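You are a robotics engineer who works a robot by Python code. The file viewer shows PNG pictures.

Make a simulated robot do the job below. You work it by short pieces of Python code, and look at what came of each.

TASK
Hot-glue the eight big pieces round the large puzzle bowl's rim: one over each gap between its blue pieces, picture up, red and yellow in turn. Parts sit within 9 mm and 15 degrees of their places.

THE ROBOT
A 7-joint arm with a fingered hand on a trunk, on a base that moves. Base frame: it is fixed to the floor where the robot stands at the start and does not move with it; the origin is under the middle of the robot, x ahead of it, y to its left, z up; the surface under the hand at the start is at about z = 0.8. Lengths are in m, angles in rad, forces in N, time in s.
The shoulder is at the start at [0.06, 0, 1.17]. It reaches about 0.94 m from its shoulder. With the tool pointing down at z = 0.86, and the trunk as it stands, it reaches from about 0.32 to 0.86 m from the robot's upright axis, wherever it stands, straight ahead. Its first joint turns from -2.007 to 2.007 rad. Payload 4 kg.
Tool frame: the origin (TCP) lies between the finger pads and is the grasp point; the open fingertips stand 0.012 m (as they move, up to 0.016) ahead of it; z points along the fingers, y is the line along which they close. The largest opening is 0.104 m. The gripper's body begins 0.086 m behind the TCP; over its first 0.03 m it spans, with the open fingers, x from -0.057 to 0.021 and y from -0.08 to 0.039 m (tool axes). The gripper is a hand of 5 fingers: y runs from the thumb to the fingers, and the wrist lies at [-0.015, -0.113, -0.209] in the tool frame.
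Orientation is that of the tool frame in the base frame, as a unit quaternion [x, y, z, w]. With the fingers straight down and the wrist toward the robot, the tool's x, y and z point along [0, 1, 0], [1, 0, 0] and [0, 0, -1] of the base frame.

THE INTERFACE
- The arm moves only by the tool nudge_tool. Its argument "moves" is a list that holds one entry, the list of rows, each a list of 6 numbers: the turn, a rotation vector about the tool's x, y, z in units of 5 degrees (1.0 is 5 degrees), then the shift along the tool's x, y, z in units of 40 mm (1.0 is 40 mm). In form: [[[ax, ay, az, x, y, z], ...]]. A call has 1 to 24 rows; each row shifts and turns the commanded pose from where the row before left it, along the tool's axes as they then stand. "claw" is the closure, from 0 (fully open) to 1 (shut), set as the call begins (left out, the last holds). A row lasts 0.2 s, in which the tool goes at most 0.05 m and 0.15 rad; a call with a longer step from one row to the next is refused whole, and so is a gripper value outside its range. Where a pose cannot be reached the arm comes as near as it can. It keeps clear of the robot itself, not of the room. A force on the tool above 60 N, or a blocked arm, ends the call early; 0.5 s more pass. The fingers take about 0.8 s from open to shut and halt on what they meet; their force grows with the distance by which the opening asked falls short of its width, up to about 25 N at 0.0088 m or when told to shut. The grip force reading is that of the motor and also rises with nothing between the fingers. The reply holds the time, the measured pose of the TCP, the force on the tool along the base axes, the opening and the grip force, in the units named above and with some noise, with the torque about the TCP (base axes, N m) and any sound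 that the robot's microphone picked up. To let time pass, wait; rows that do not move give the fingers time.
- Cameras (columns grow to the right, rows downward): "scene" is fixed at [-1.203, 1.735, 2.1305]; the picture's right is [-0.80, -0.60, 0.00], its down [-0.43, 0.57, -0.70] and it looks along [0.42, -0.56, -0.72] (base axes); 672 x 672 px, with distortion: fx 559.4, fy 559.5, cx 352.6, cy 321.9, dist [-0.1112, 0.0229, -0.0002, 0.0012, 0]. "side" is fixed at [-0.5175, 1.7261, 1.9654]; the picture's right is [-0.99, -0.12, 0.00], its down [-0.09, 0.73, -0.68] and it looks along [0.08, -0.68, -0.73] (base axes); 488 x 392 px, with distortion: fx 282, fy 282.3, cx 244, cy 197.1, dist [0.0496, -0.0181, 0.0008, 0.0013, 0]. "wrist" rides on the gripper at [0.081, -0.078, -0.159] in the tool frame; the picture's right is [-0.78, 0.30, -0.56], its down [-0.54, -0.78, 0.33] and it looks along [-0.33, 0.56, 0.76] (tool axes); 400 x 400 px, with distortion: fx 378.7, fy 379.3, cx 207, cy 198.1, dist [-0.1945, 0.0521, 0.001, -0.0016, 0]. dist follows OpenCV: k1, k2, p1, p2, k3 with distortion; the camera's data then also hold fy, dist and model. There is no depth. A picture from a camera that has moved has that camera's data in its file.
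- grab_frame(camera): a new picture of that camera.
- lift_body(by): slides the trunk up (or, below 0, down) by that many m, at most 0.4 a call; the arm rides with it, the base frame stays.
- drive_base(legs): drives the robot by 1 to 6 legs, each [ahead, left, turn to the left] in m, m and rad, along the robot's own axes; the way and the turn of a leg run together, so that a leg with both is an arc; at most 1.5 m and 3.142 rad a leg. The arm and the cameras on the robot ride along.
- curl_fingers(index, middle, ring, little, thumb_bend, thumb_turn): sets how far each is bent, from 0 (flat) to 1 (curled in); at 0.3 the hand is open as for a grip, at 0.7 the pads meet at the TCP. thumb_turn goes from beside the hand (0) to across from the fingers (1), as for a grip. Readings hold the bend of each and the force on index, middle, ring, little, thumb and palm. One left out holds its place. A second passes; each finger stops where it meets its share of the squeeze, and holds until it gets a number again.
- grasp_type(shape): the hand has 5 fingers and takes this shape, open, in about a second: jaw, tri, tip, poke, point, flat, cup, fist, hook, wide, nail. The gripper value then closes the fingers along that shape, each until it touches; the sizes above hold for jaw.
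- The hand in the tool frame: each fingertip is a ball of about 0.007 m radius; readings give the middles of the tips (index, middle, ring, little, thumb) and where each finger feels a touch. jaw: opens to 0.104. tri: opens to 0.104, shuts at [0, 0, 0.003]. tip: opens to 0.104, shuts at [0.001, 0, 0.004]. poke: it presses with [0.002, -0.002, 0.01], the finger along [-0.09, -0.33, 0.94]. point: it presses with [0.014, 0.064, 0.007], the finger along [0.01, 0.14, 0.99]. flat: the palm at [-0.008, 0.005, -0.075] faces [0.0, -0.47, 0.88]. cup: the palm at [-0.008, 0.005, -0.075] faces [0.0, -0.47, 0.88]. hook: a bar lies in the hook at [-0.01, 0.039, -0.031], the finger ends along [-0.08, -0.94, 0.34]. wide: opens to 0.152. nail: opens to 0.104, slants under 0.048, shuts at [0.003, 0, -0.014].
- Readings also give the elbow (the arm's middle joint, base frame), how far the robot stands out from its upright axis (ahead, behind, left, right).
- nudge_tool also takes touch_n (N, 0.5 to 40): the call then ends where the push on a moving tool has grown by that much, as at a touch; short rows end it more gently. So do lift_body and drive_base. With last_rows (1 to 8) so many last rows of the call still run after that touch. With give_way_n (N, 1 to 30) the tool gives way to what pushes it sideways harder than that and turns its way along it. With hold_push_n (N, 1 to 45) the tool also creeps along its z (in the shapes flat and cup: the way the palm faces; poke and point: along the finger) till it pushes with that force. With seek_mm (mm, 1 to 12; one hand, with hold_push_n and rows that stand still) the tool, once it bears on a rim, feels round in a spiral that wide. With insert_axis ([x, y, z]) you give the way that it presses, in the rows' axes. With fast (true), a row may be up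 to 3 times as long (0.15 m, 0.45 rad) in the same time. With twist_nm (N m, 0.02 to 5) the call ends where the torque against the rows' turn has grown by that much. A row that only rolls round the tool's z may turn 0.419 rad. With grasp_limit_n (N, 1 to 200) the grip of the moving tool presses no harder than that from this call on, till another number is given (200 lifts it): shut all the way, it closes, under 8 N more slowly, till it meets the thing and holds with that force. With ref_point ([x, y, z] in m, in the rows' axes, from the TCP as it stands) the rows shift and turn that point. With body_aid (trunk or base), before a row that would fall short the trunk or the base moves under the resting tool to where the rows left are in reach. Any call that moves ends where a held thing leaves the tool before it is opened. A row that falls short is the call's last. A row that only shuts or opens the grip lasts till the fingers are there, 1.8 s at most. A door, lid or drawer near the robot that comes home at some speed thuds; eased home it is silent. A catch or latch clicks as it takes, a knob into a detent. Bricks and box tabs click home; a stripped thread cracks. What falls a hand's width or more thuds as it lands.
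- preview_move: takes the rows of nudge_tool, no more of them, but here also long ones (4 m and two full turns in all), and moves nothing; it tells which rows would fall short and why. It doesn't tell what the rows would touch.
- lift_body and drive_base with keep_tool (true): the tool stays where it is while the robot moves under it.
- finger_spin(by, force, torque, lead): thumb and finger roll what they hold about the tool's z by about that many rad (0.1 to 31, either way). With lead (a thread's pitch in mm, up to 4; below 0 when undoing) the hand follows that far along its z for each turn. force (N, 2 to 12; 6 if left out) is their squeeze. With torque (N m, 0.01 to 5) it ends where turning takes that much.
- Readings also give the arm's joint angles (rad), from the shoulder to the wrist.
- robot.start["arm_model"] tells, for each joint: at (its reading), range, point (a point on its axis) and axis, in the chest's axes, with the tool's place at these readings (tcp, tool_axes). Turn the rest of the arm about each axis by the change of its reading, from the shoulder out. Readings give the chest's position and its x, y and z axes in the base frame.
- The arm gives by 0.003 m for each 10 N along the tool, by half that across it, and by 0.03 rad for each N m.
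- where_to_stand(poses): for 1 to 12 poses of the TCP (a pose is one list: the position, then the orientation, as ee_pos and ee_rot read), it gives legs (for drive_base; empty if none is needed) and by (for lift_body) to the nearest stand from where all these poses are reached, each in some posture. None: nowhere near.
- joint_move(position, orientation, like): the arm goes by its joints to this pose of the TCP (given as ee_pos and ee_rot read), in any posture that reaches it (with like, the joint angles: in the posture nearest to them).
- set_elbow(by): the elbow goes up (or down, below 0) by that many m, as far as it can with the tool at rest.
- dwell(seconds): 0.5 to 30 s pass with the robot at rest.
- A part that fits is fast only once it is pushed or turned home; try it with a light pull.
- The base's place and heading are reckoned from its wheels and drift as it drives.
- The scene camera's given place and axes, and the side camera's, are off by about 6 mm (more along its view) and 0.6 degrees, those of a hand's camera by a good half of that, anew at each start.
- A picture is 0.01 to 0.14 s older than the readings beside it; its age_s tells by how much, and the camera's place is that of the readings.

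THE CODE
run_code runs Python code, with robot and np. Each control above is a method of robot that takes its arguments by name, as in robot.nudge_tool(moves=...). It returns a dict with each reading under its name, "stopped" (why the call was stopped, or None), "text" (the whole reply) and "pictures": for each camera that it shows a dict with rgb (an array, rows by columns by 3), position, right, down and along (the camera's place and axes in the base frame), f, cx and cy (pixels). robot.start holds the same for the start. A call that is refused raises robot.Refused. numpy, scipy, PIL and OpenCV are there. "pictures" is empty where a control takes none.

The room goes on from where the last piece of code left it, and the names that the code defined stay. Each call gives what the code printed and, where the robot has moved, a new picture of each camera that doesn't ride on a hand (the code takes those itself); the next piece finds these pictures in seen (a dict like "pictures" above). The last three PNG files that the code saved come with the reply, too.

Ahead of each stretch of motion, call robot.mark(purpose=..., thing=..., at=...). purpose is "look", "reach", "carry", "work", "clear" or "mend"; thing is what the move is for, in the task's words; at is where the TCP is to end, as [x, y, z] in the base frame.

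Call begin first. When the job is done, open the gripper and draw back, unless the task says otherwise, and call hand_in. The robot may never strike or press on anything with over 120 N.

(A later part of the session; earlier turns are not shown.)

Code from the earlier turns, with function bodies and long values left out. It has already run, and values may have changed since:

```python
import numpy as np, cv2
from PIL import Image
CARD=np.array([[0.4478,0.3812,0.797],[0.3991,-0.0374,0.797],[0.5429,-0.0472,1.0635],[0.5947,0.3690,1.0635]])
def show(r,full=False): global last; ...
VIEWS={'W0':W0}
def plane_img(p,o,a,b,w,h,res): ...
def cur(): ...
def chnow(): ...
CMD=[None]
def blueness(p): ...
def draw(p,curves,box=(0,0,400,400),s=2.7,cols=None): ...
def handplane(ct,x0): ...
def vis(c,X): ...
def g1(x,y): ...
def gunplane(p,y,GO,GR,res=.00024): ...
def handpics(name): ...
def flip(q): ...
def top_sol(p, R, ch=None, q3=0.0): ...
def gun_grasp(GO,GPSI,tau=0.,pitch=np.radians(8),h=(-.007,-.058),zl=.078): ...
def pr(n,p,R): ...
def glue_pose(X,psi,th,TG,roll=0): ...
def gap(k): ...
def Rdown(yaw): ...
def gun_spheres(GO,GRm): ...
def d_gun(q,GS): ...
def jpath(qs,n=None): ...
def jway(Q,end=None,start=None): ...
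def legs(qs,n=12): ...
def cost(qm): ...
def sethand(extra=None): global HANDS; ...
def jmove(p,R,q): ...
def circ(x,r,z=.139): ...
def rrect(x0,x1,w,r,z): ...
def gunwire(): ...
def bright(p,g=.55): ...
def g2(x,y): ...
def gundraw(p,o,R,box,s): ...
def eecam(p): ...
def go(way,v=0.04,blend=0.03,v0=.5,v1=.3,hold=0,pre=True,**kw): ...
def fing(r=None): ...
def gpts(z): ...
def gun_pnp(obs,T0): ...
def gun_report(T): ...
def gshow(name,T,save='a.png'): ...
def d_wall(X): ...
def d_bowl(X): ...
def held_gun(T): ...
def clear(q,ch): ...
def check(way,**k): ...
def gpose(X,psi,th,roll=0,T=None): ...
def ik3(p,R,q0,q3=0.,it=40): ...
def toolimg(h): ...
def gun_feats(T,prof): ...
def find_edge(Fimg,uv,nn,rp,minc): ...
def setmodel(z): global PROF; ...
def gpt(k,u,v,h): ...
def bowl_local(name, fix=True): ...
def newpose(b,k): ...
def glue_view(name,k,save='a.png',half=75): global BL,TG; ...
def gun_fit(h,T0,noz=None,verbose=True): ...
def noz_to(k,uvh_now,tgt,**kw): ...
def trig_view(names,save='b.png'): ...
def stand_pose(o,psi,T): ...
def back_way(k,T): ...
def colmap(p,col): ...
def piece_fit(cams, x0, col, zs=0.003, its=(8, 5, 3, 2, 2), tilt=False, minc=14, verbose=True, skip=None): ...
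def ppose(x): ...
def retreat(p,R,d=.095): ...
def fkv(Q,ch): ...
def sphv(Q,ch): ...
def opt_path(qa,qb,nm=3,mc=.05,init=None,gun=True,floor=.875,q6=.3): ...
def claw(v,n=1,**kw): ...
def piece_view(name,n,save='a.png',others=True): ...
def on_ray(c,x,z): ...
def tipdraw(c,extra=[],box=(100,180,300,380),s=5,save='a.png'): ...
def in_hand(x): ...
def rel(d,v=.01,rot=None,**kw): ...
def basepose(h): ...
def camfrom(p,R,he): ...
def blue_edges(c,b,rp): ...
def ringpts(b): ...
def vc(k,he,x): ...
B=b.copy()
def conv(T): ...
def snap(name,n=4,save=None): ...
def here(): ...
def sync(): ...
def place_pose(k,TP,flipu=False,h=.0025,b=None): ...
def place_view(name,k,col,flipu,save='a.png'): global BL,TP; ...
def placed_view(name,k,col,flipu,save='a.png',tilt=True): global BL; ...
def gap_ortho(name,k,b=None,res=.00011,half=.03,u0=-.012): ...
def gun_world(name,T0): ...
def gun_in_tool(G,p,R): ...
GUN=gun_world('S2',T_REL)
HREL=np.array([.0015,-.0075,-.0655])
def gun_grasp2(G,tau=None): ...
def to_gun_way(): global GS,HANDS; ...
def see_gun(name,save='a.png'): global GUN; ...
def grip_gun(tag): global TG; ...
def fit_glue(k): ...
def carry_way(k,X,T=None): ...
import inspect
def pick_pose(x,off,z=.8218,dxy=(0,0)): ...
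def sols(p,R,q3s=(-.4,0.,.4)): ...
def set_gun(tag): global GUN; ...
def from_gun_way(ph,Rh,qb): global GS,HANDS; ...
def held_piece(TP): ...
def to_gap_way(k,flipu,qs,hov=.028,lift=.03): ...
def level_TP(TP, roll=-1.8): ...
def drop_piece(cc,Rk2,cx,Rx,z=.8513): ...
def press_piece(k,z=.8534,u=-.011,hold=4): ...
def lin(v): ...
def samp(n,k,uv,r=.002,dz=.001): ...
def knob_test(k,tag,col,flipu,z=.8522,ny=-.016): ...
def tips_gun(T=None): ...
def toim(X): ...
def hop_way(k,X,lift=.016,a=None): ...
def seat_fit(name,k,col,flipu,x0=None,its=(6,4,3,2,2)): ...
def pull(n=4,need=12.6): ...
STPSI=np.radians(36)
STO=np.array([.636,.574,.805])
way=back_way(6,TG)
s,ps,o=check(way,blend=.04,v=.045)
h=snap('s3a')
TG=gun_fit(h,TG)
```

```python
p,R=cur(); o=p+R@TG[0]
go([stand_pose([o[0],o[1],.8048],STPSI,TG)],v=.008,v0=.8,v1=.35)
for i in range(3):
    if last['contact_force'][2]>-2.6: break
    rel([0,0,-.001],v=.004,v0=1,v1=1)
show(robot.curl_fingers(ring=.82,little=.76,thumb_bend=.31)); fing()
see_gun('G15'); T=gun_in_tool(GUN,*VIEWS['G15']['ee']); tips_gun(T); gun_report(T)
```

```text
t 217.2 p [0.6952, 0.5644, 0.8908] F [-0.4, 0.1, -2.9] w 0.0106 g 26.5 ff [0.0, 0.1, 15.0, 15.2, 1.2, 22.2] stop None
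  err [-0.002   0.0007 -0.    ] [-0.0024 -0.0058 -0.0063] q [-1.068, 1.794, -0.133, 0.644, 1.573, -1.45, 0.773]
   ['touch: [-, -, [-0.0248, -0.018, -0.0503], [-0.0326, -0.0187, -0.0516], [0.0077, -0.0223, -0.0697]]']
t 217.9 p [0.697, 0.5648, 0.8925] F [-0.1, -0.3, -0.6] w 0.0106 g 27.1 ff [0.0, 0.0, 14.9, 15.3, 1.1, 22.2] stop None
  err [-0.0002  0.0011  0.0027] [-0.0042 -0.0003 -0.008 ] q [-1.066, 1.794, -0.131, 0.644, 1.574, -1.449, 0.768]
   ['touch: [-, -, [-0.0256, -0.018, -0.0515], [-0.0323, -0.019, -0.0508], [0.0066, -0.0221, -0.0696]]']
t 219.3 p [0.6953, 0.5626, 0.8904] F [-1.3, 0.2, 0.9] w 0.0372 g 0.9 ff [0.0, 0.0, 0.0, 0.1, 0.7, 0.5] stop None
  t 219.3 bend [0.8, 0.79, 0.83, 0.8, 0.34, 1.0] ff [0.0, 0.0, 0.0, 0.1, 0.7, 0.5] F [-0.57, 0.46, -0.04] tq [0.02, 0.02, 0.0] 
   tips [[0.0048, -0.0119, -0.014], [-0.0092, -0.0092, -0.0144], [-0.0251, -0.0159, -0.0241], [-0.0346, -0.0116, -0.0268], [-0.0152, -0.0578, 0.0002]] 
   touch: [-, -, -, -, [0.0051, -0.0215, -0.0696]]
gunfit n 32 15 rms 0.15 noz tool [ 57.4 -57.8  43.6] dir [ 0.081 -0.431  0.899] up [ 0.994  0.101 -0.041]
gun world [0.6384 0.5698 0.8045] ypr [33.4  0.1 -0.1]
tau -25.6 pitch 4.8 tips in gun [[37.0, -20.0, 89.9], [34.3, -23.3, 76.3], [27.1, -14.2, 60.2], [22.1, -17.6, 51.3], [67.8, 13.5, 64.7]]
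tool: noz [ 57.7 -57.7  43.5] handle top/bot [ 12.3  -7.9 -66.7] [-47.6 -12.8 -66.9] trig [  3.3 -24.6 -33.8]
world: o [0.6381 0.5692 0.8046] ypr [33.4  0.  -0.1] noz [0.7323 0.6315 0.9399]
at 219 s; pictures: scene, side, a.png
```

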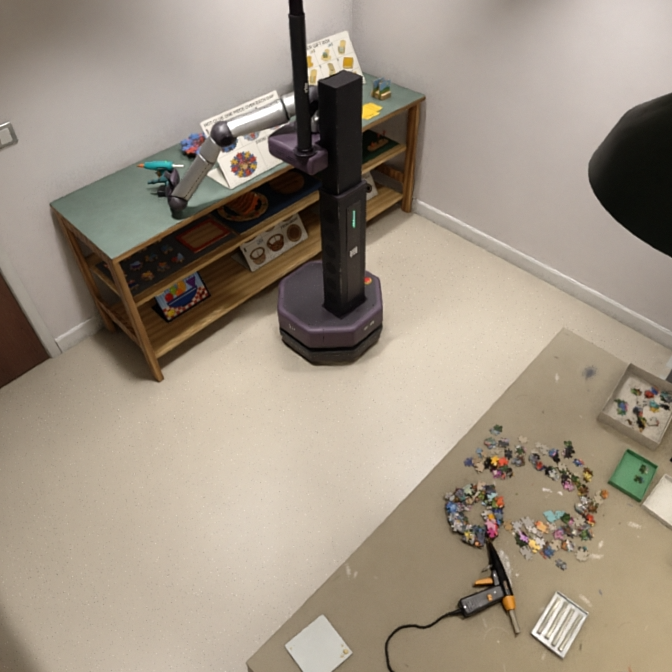

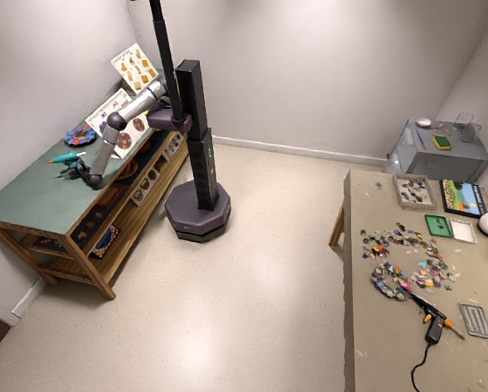

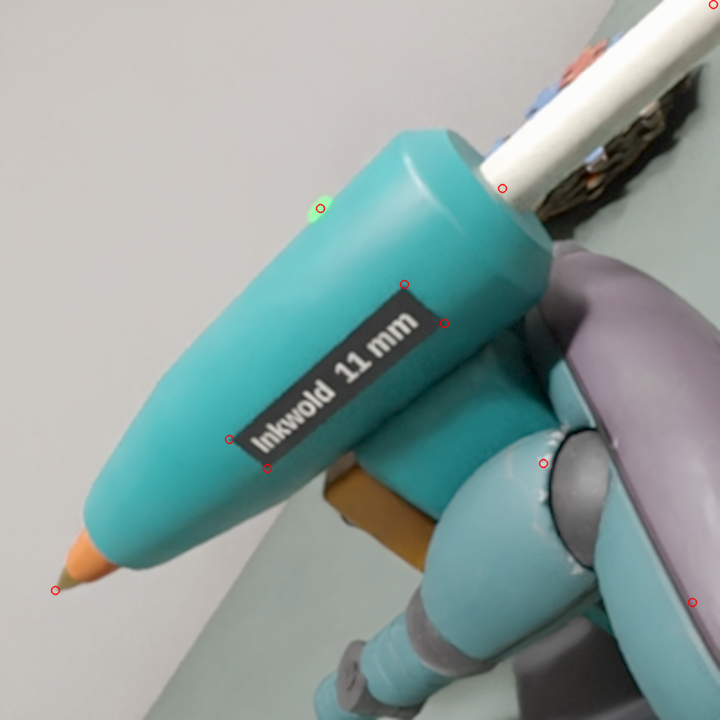

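```python
sync(); HREL[:]=[-.003,-.0082,-.0658]
way=[gun_grasp2(GUN,np.radians(t)) for t in (-21,-16,-11)]; check(way,v=.02,blend=.002)
go(way,v=.02,blend=.002,v0=.6,v1=.4); fing()
show(robot.curl_fingers(ring=1)); fing()
if last['finger forces'][2]<12: show(robot.curl_fingers(ring=1)); fing()
h=snap('G16'); TG=gun_fit(h,gun_in_tool(GUN,*h['ee'])); gun_report(TG); tips_gun()
Image.fromarray(draw(bright(toolimg(h)),[],(0,0,400,400),1.8)).save('a.png')
```

```text
7 rows; ikerr 0.0002 clear card/wall/table/bowl [0.1299 0.2733 0.0003 0.2258] q [-1.1   1.66 -0.19  0.96  1.41 -1.22  1.05] maxdq [0.01 0.03 0.02 0.07 0.04 0.05 0.06] q2max 1.78
t 221.3 p [0.6915, 0.5799, 0.8872] F [-1.3, -0.1, -0.4] w 0.035 g 0.8 ff [0.0, 0.0, 0.1, 0.0, 0.1, 1.3] stop None
  err [-0.     -0.0003 -0.0009] [-0.0005 -0.0069  0.0022] q [-1.1, 1.662, -0.183, 0.963, 1.398, -1.229, 1.059]
  t 221.3 bend [0.8, 0.79, 0.82, 0.76, 0.37, 0.99] ff [0.0, 0.0, 0.1, 0.0, 0.1, 1.3] F [-1.3, -0.1, -0.4] tq [-0.04, 0.0, 0.02] 
   tips [[0.0048, -0.0119, -0.014], [-0.0092, -0.0092, -0.0144], [-0.0255, -0.0137, -0.0243], [-0.038, -0.0032, -0.0196], [-0.0135, -0.0558, -0.0003]]
t 222.6 p [0.6919, 0.5803, 0.8871] F [0.7, -0.2, -0.1] w 0.0345 g 7.1 ff [0.0, 0.0, 7.0, 0.0, 0.2, 6.9] stop None
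  t 222.6 bend [0.8, 0.79, 0.92, 0.76, 0.35, 1.0] ff [0.0, 0.0, 7.0, 0.0, 0.2, 6.9] F [-0.23, -0.56, 0.04] tq [0.04, -0.07, -0.03] 
   tips [[0.0048, -0.0119, -0.014], [-0.0092, -0.0092, -0.0144], [-0.0229, -0.0239, -0.0471], [-0.038, -0.0032, -0.0196], [-0.0135, -0.0558, -0.0003]] 
   touch: [-, -, [-0.0235, -0.023, -0.051], -, -]
t 223.6 p [0.6918, 0.5804, 0.8873] F [1.2, 0.8, -0.5] w 0.0345 g 6.2 ff [0.1, 0.1, 6.3, 0.1, 0.2, 6.8] stop None
  t 223.6 bend [0.8, 0.79, 0.92, 0.76, 0.35, 1.0] ff [0.1, 0.1, 6.3, 0.1, 0.2, 6.8] F [0.18, 0.21, -0.08] tq [0.09, -0.06, -0.02] 
   tips [[0.0048, -0.0119, -0.014], [-0.0092, -0.0092, -0.0144], [-0.023, -0.0221, -0.0457], [-0.038, -0.0032, -0.0196], [-0.0135, -0.0558, -0.0003]] 
   touch: [-, -, [-0.0234, -0.0216, -0.0506], -, -]
gunfit n 32 15 rms 0.18 noz tool [ 56.1 -49.   47.8] dir [ 0.058 -0.326  0.944] up [ 0.998  0.008 -0.059]
tool: noz [ 56.1 -49.   47.8] handle top/bot [ 13.5  -8.7 -67.4] [-46.6  -8.3 -66.7] trig [  3.6 -20.6 -32.8]
world: o [0.6358 0.5703 0.8046] ypr [41.6  0.1 -0.3] noz [0.7198 0.6459 0.9397]
tau -19.1 pitch 3.4 tips in gun [[39.4, -14.3, 88.2], [37.4, -16.6, 74.2], [11.2, 6.0, 62.2], [28.8, -20.2, 45.8], [65.6, 22.9, 68.7]]
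at 224 s; pictures: scene, side, a.png
```

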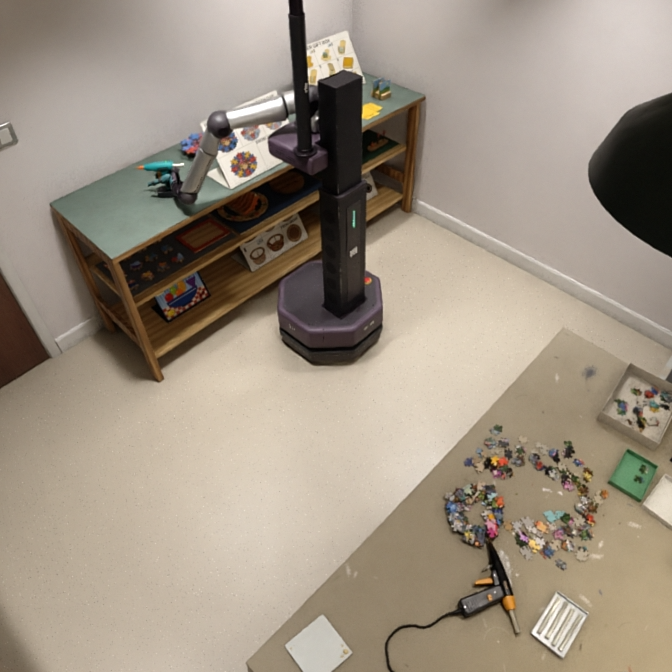

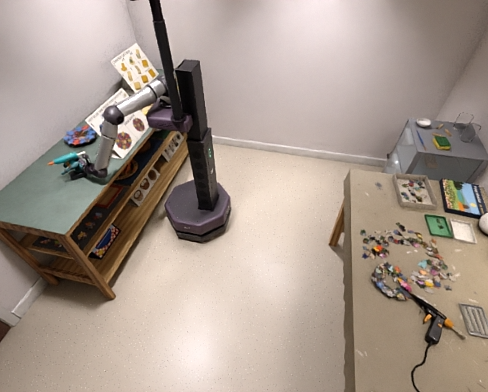

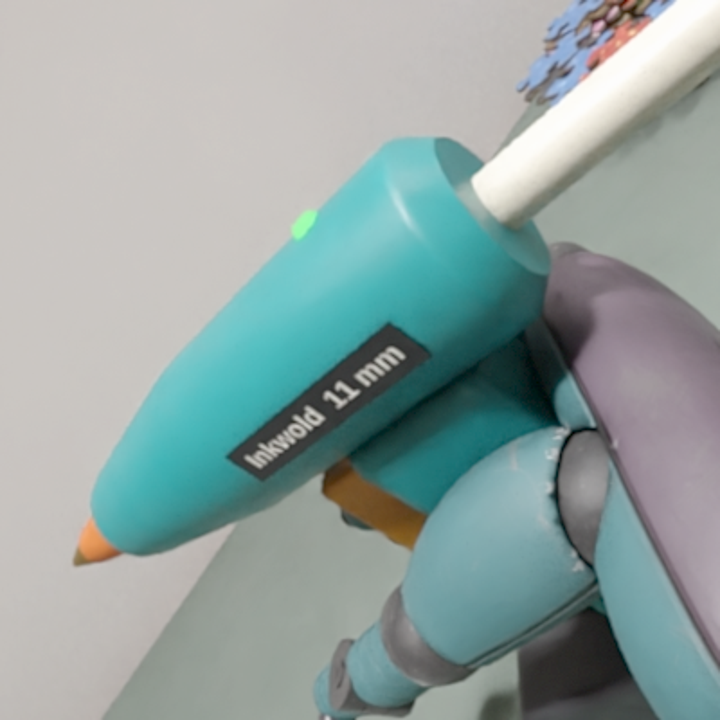

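```python
show(robot.curl_fingers(index=.857,middle=.857)); fing()
h=snap('G17'); TG=gun_fit(h,TG); gun_report(TG); tips_gun(); trig_view(['G16','g2n','G17'])
```

```text
t 224.8 p [0.6909, 0.5799, 0.8885] F [0.2, 0.9, 0.4] w 0.0357 g 13.6 ff [4.0, 4.9, 5.3, 0.1, 1.2, 13.0] stop None
  t 224.8 bend [0.85, 0.84, 0.91, 0.76, 0.38, 1.0] ff [4.0, 4.9, 5.3, 0.1, 1.2, 13.0] F [0.4, 0.46, 0.1] tq [0.06, -0.01, -0.05] 
   tips [[0.004, -0.0158, -0.0266], [-0.01, -0.0139, -0.026], [-0.0232, -0.0195, -0.0462], [-0.038, -0.0032, -0.0196], [-0.0135, -0.0558, -0.0003]] 
   touch: [[0.0031, -0.0139, -0.0311], [-0.0109, -0.0145, -0.0298], [-0.023, -0.0177, -0.0503], -, [0.0073, -0.0208, -0.0742]]
gunfit n 32 15 rms 0.17 noz tool [ 55.9 -53.9  44.7] dir [ 0.059 -0.362  0.93 ] up [ 0.998  0.009 -0.059]
tool: noz [ 55.9 -53.9  44.7] handle top/bot [ 13.3  -9.3 -68.8] [-46.7  -8.7 -68. ] trig [  3.5 -22.4 -34.6]
world: o [0.633  0.5701 0.8058] ypr [43.7  0.2 -0.3] noz [0.7144 0.6488 0.9408]
tau -21.3 pitch 3.4 tips in gun [[29.6, -9.0, 88.1], [28.6, -10.8, 74.1], [11.1, 1.9, 62.1], [29.1, -22.8, 45.9], [67.5, 19.0, 68.7]]
at 225 s; pictures: scene, side, b.png
```

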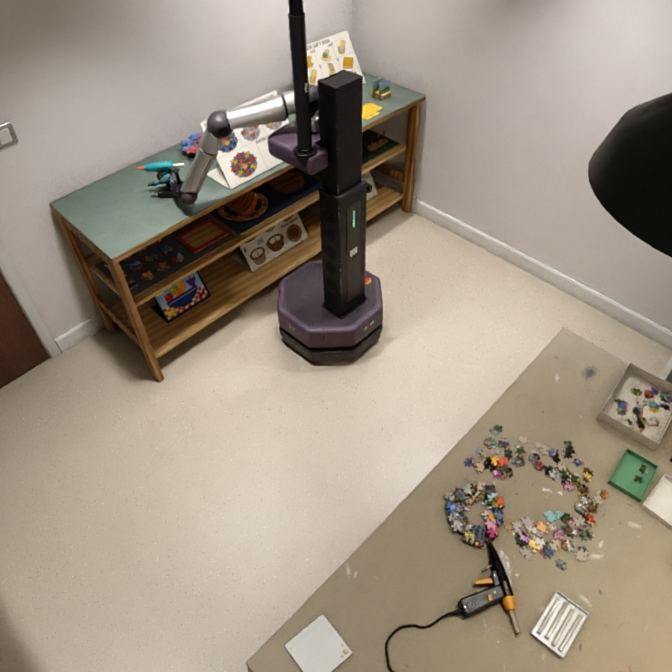

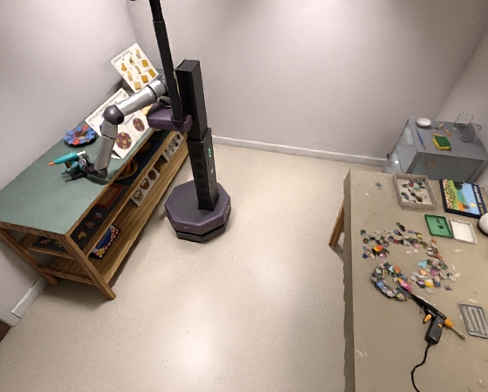

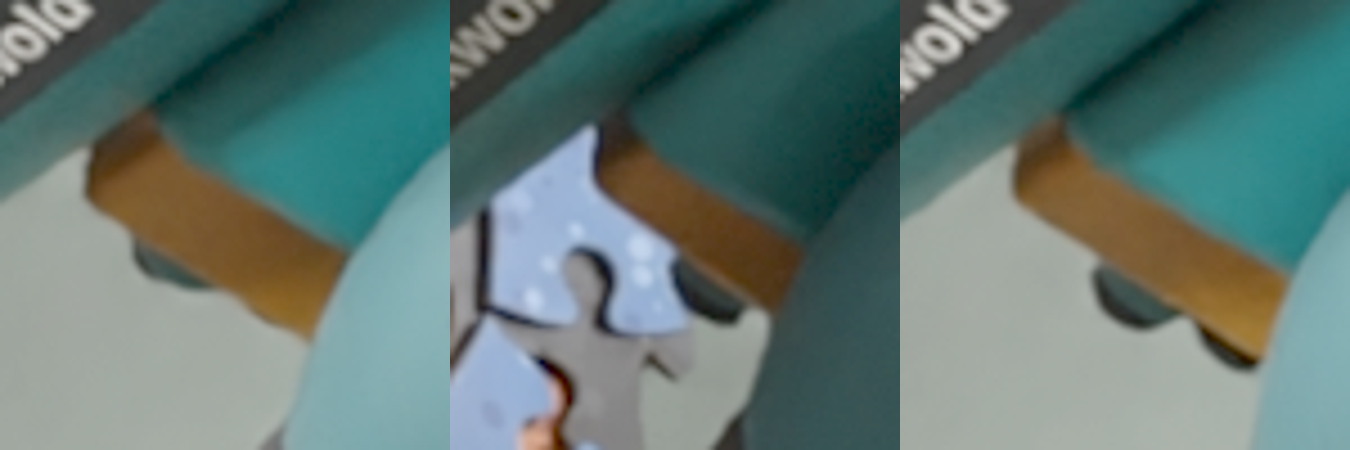

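```python
show(robot.curl_fingers(ring=1,little=.85)); fing()
h=snap('G18'); TG=gun_fit(h,TG); tips_gun(); sync(); ch=chnow(); sethand(held_gun(TG))
way=carry_way(2,gpt(2,.029,.0006,.013)); s,ps,o=check(way,blend=.04,v=.042,v0=.3)
robot.mark(purpose='carry',thing='glue gun',at=way[-1][0].round(3).tolist())
assert o[:,1].min()>.045 and last['finger forces'][0]+last['finger forces'][1]<10.5
go(way,blend=.04,v=.042,v0=.3); fing(); sync()
uvh=glue_view('g2s',2); tips_gun(); trig_view(['G17','g2n','g2s'])
```

```text
t 226.4 p [0.6914, 0.581, 0.8886] F [-0.3, 0.3, 0.6] w 0.0341 g 14.7 ff [0.9, 0.0, 12.8, 0.2, 4.2, 11.2] stop None
  t 226.4 bend [0.85, 0.84, 0.92, 0.83, 0.38, 1.0] ff [0.9, 0.0, 12.8, 0.2, 4.2, 11.2] F [0.05, -0.07, 0.43] tq [-0.06, 0.01, 0.05] 
   tips [[0.0037, -0.016, -0.0249], [-0.0113, -0.0105, -0.0255], [-0.0234, -0.0205, -0.0477], [-0.0351, -0.0116, -0.0341], [-0.0141, -0.0551, 0.0008]] 
   touch: [[0.0038, -0.0193, -0.0303], -, [-0.0238, -0.0184, -0.051], -, [0.0049, -0.0225, -0.0719]]
gunfit n 32 15 rms 0.16 noz tool [ 56.  -62.1  40.9] dir [ 0.061 -0.424  0.903] up [ 0.998  0.015 -0.061]
tau -25.2 pitch 3.5 tips in gun [[30.5, -13.1, 87.9], [26.7, -17.7, 73.0], [10.2, 1.0, 62.1], [17.9, -12.7, 49.8], [69.2, 11.6, 68.0]]
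18 rows; ikerr 0.0001 clear card/wall/table/bowl [0.0497 0.1189 0.0215 0.0097] q [-0.43  1.43  0.14  0.68  2.15 -1.48 -1.16] maxdq [0.07 0.08 0.04 0.11 0.08 0.11 0.19] q2max 1.61
t 230.6 p [0.7468, 0.2659, 0.9151] F [-0.5, -0.3, -4.0] w 0.035 g 14.0 ff [2.3, 1.3, 13.1, 0.0, 2.1, 8.3] stop None
  err [ 0.0008 -0.0002  0.001 ] [ 0.0013 -0.0001  0.0002] q [-0.424, 1.393, 0.145, 0.717, 2.143, -1.487, -1.154]
   ['touch: [[0.0045, -0.0198, -0.0311], [-0.0103, -0.0194, -0.032], [-0.0239, -0.0187, -0.0513], -, [0.0053, -0.0218, -0.0706]]']
  t 230.6 bend [0.85, 0.86, 0.92, 0.85, 0.38, 1.0] ff [2.3, 1.3, 13.1, 0.0, 2.1, 8.3] F [-0.5, -0.3, -4.0] tq [-0.05, -0.15, 0.01] 
   tips [[0.0051, -0.0164, -0.0277], [-0.0096, -0.0138, -0.0289], [-0.0233, -0.0211, -0.0476], [-0.0345, -0.0137, -0.0382], [-0.0141, -0.0551, 0.0008]] 
   touch: [[0.0045, -0.0198, -0.0311], [-0.0103, -0.0194, -0.032], [-0.0239, -0.0187, -0.0513], -, [0.0053, -0.0218, -0.0706]]
gunfit n 32 15 rms 0.71 noz tool [ 57.1 -64.5  37.5] dir [ 0.072 -0.447  0.892] up [ 0.996  0.074 -0.043]
bowl local d(mm) [-1.4 -0.6  1. ] dphi -0.21 n 456 med 0.31
nozzle in gap frame (u,v,h) mm [32.7 -2.9 15.4]
tau -26.6 pitch 4.1 tips in gun [[29.4, -16.0, 89.9], [26.1, -18.5, 75.5], [11.7, -4.2, 62.2], [16.0, -15.5, 51.1], [70.8, 4.8, 66.7]]
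at 231 s; pictures: scene, side, a.png, b.png
```

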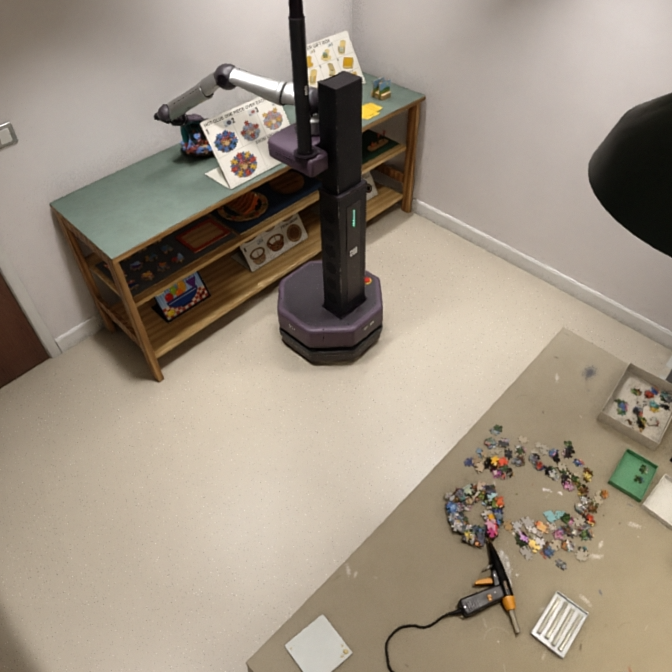

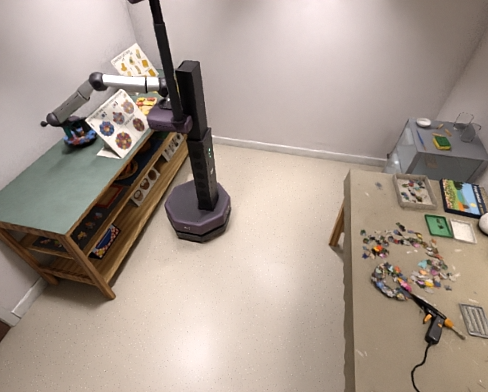

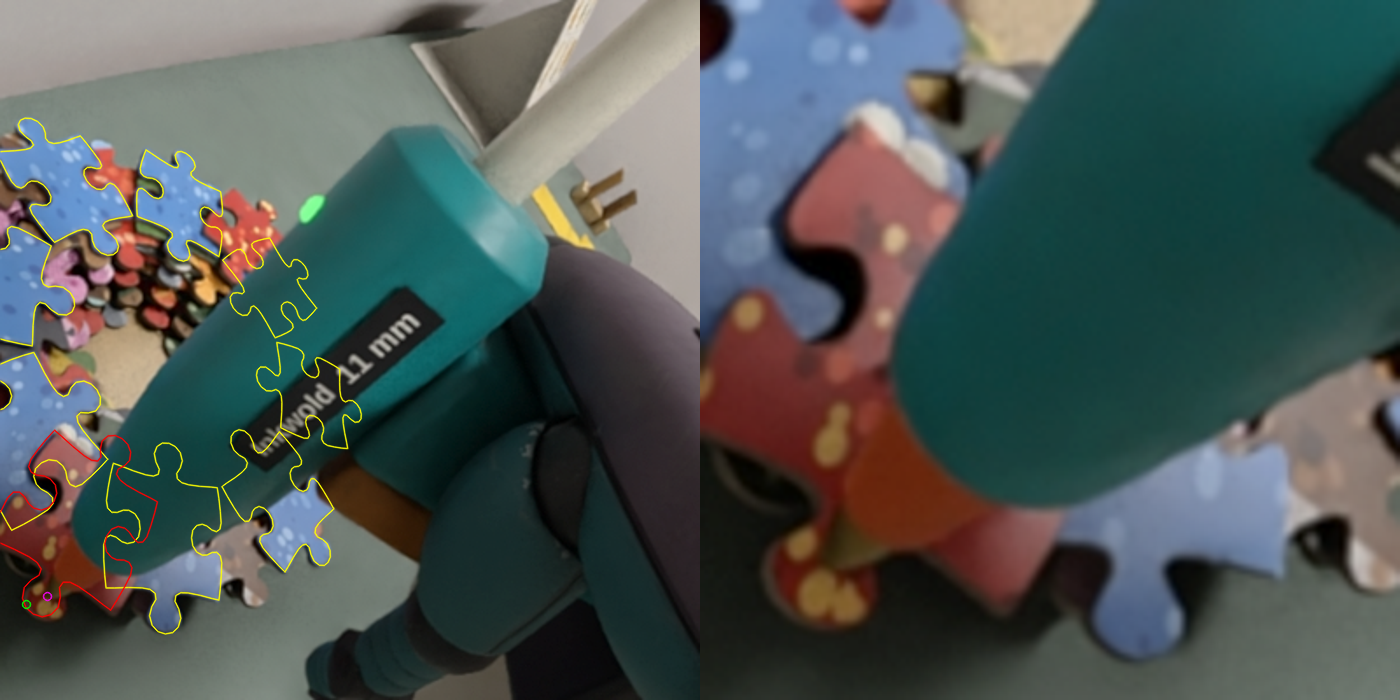

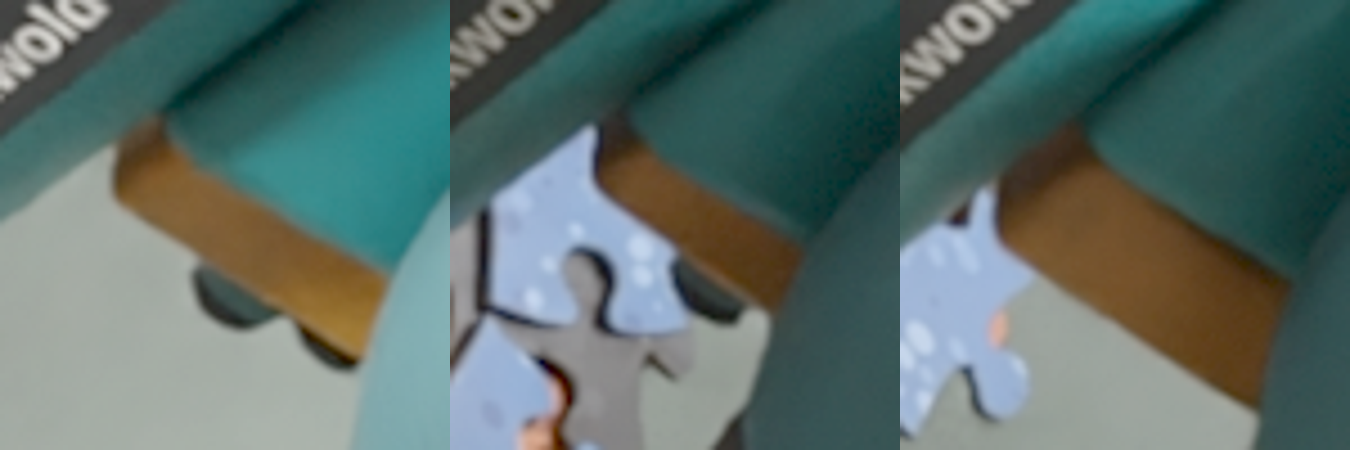

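```python
robot.mark(purpose='work',thing='check the bond of the red piece',at=(CMD[0][0]+newpose(B,2)[1]@(np.array([.029,.0006,.0026])-uvh)).round(3).tolist())
noz_to(2,uvh,[[.029,.0006,.009],[.029,.0006,.0026]],v=.005,blend=.002,v0=.8,v1=.35,hold=3); fing()
uvh=glue_view('g2t',2); tips_gun()
Image.fromarray(np.hstack([draw(bright(VIEWS[n],.7),[],(0,200,150,370),4.6) for n in ('g2s','g2t')])).save('b.png')
```

```text
t 232.2 p [0.7445, 0.2613, 0.9008] F [0.4, 0.1, -3.4] w 0.035 g 13.1 ff [2.3, 1.2, 13.2, 0.0, 2.1, 8.4] stop None
  err [ 0.0003 -0.0008 -0.0013] [0.0003 0.0008 0.0029] q [-0.417, 1.41, 0.145, 0.724, 2.136, -1.468, -1.136]
   ['touch: [[0.0043, -0.0198, -0.0307], [-0.0102, -0.019, -0.0319], [-0.0246, -0.0192, -0.0508], -, [0.0053, -0.0226, -0.0696]]']
  t 232.2 bend [0.85, 0.86, 0.92, 0.85, 0.38, 1.0] ff [2.3, 1.2, 13.2, 0.0, 2.1, 8.4] F [0.11, -0.16, -3.54] tq [-0.07, -0.17, -0.03] 
   tips [[0.0051, -0.0164, -0.0277], [-0.0096, -0.0138, -0.0289], [-0.0233, -0.0211, -0.0476], [-0.0345, -0.0137, -0.0382], [-0.0141, -0.0551, 0.0008]] 
   touch: [[0.0043, -0.0198, -0.0307], [-0.0102, -0.019, -0.0319], [-0.0246, -0.0192, -0.0508], -, [0.0053, -0.0226, -0.0696]]
gunfit n 28 14 rms 0.59 noz tool [ 57.5 -65.3  36.4] dir [ 0.072 -0.444  0.893] up [ 0.996  0.086 -0.038]
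bowl local d(mm) [-1.  -0.7  0.5] dphi -0.13 n 438 med 0.30
nozzle in gap frame (u,v,h) mm [29.4 -0.6  2.6]
tau -26.4 pitch 4.1 tips in gun [[30.0, -18.0, 89.8], [26.7, -20.6, 75.4], [12.3, -6.6, 61.9], [16.6, -18.1, 51.0], [71.3, 2.6, 66.3]]
at 232 s; pictures: scene, side, a.png, b.png
```

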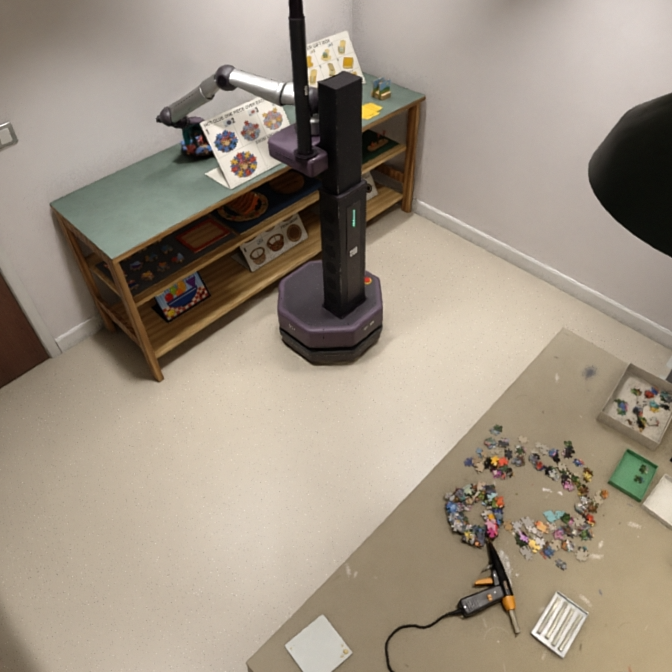

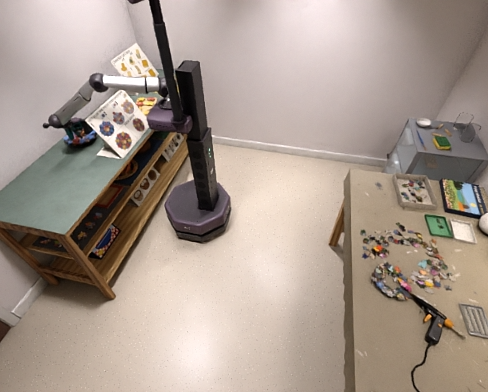

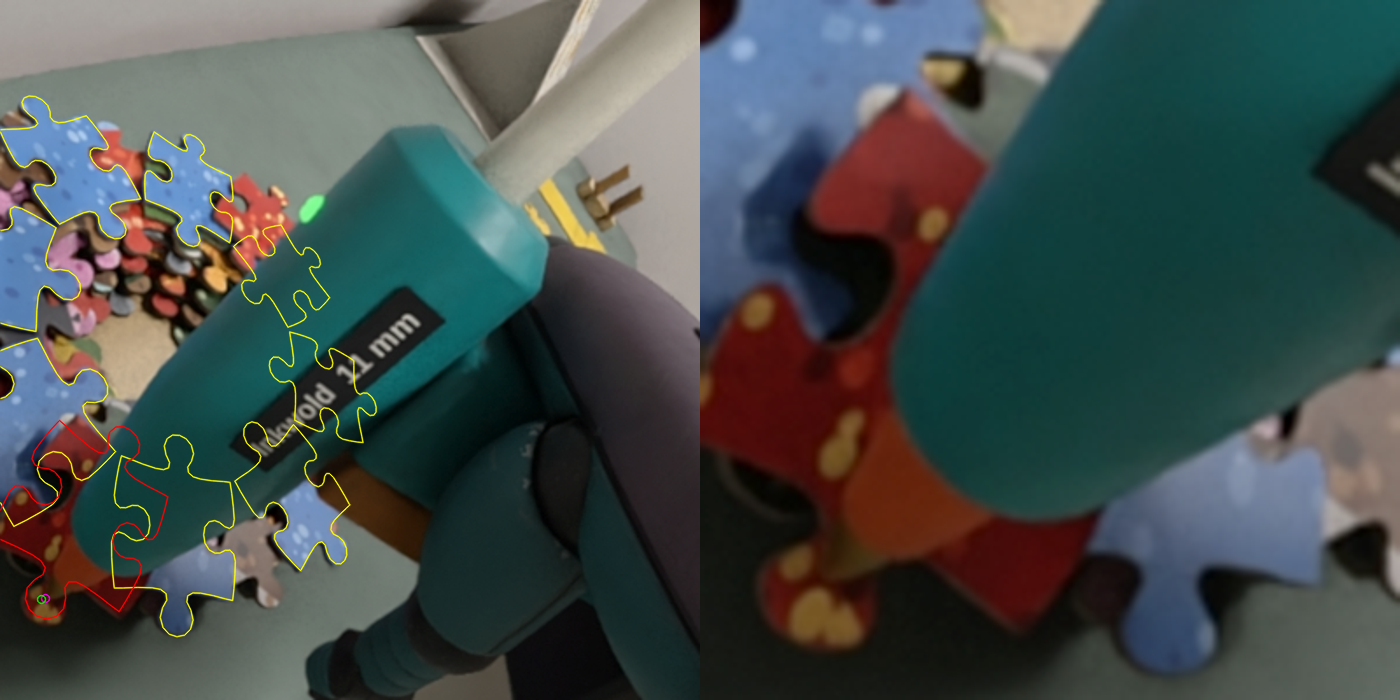

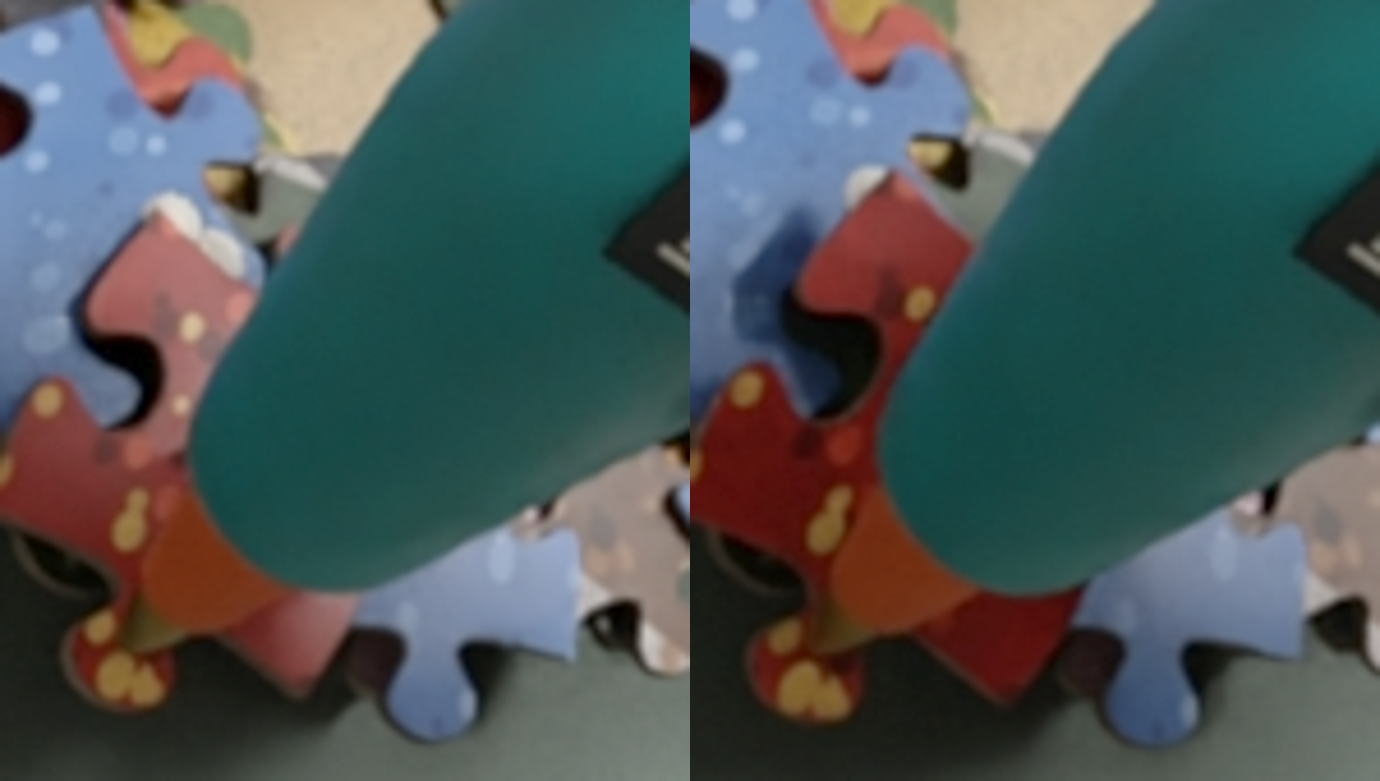

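```python
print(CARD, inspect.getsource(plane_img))
o=CARD[1]; a=CARD[0]-o; b=CARD[2]-o; la,lb=np.linalg.norm(a),np.linalg.norm(b); a=a/la; b=b/lb
ims=[]
for n in ('W1','W2','W3'):
    c=eecam(VIEWS[n]); 
    ims.append(plane_img(c,CARD[0],-a,b,la,lb,.0005))
Image.fromarray(np.clip(np.vstack(ims[1:]),0,255).astype(np.uint8)).save('a.png')
Image.fromarray(draw(bright(VIEWS['W2'],.9),[],(35,280,175,380),10)).save('b.png')
Image.fromarray(draw(bright(VIEWS['W3'],.9),[],(85,265,225,365),10)).save('c.png')
```

```text
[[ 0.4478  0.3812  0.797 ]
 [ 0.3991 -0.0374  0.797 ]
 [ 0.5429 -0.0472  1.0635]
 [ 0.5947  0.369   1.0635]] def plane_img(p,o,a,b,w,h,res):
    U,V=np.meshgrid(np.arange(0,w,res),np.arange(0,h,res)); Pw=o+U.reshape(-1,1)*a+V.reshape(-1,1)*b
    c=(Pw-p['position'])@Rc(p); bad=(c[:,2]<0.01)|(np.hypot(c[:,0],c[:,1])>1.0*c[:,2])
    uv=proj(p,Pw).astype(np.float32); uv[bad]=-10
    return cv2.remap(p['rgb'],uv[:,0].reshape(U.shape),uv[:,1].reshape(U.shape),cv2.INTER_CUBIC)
at 232 s; pictures: a.png, b.png, c.png
```

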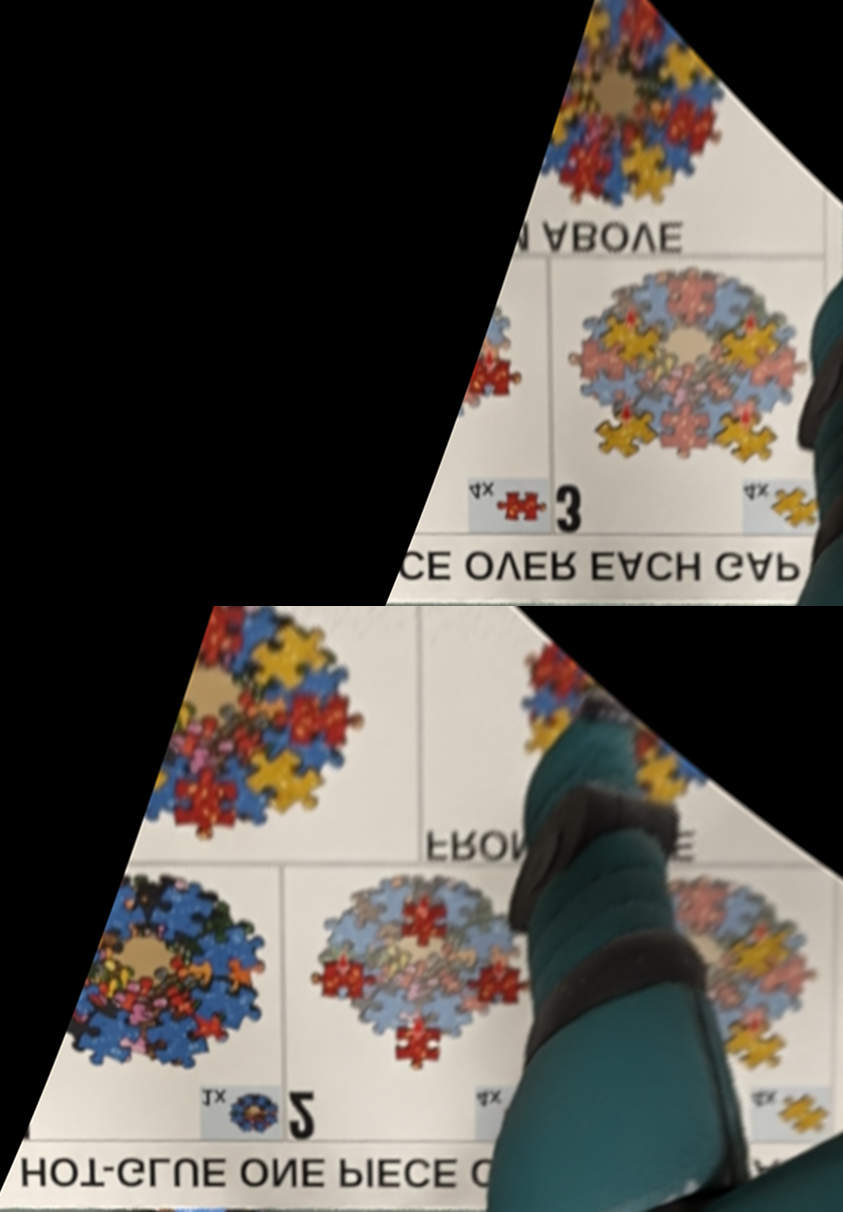

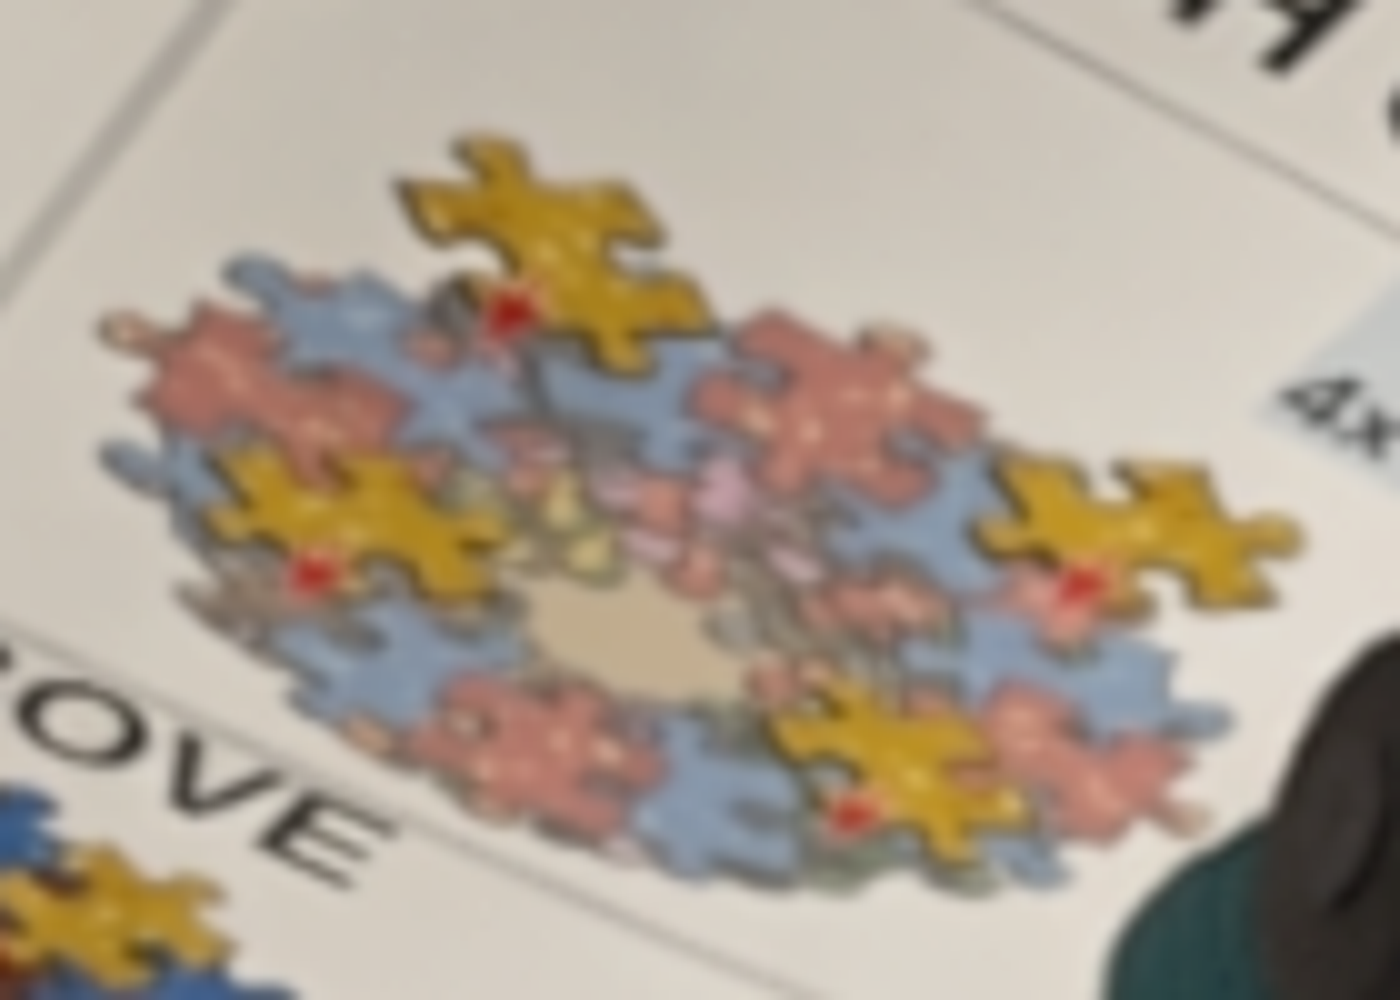

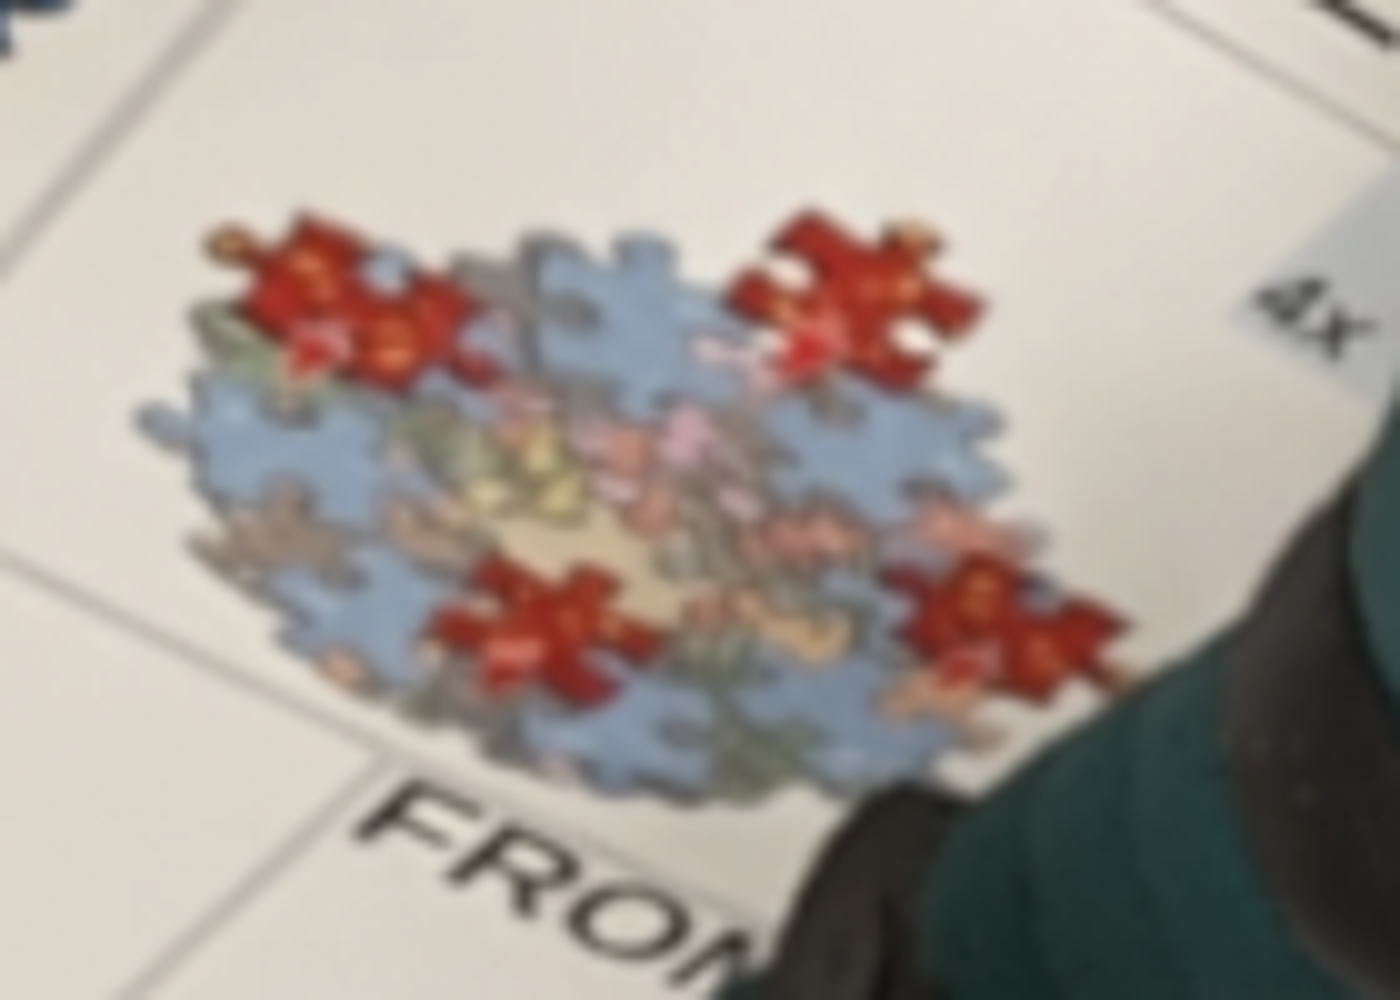

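```python
robot.mark(purpose='mend',thing='slide the red piece over its glue',at=(CMD[0][0]+newpose(B,2)[1]@(np.array([.032,.0008,.002])-uvh)).round(3).tolist())
noz_to(2,uvh,[[.0294,.0,.008],[.0415,.0008,.008],[.0415,.0008,.002]],v=.006,blend=.002,v0=.5,v1=.4); fing()
uvh=glue_view('g2u',2); r2=seat_fit('g2u',2,'r',True,[.001,.0007,0])
```

```text
t 233.9 p [0.7403, 0.2725, 0.8999] F [0.1, -0.8, -2.9] w 0.035 g 13.5 ff [2.4, 1.2, 13.1, 0.0, 2.1, 8.4] stop None
  err [-0.0002 -0.0012 -0.0016] [-0.      0.0003 -0.001 ] q [-0.433, 1.41, 0.154, 0.724, 2.136, -1.482, -1.124]
   ['touch: [[0.0044, -0.0204, -0.0303], [-0.0098, -0.0186, -0.0316], [-0.0245, -0.0189, -0.0512], -, [0.0045, -0.0224, -0.0698]]']
  t 233.9 bend [0.85, 0.86, 0.92, 0.85, 0.38, 1.0] ff [2.4, 1.2, 13.1, 0.0, 2.1, 8.4] F [0.1, -0.8, -2.9] tq [-0.09, -0.15, -0.01] 
   tips [[0.0051, -0.0164, -0.0277], [-0.0096, -0.0138, -0.0289], [-0.0233, -0.0211, -0.0476], [-0.0345, -0.0137, -0.0382], [-0.0141, -0.0551, 0.0008]] 
   touch: [[0.0044, -0.0204, -0.0303], [-0.0098, -0.0186, -0.0316], [-0.0245, -0.0189, -0.0512], -, [0.0045, -0.0224, -0.0698]]
gunfit n 29 15 rms 0.62 noz tool [ 57.5 -65.   36.7] dir [ 0.073 -0.444  0.893] up [ 0.995  0.091 -0.037]
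bowl local d(mm) [-1.2 -0.6 -0.1] dphi -0.19 n 457 med 0.30
nozzle in gap frame (u,v,h) mm [41.2  1.8  2.3]
piece r [0.7854 0.2963 0.8401] ypr [-78.2  -0.   -0. ] n [46] med 0.35
seat (u,v) mm [1.  1.3] yaw 1.1
at 234 s; pictures: scene, side, a.png, b.png
```

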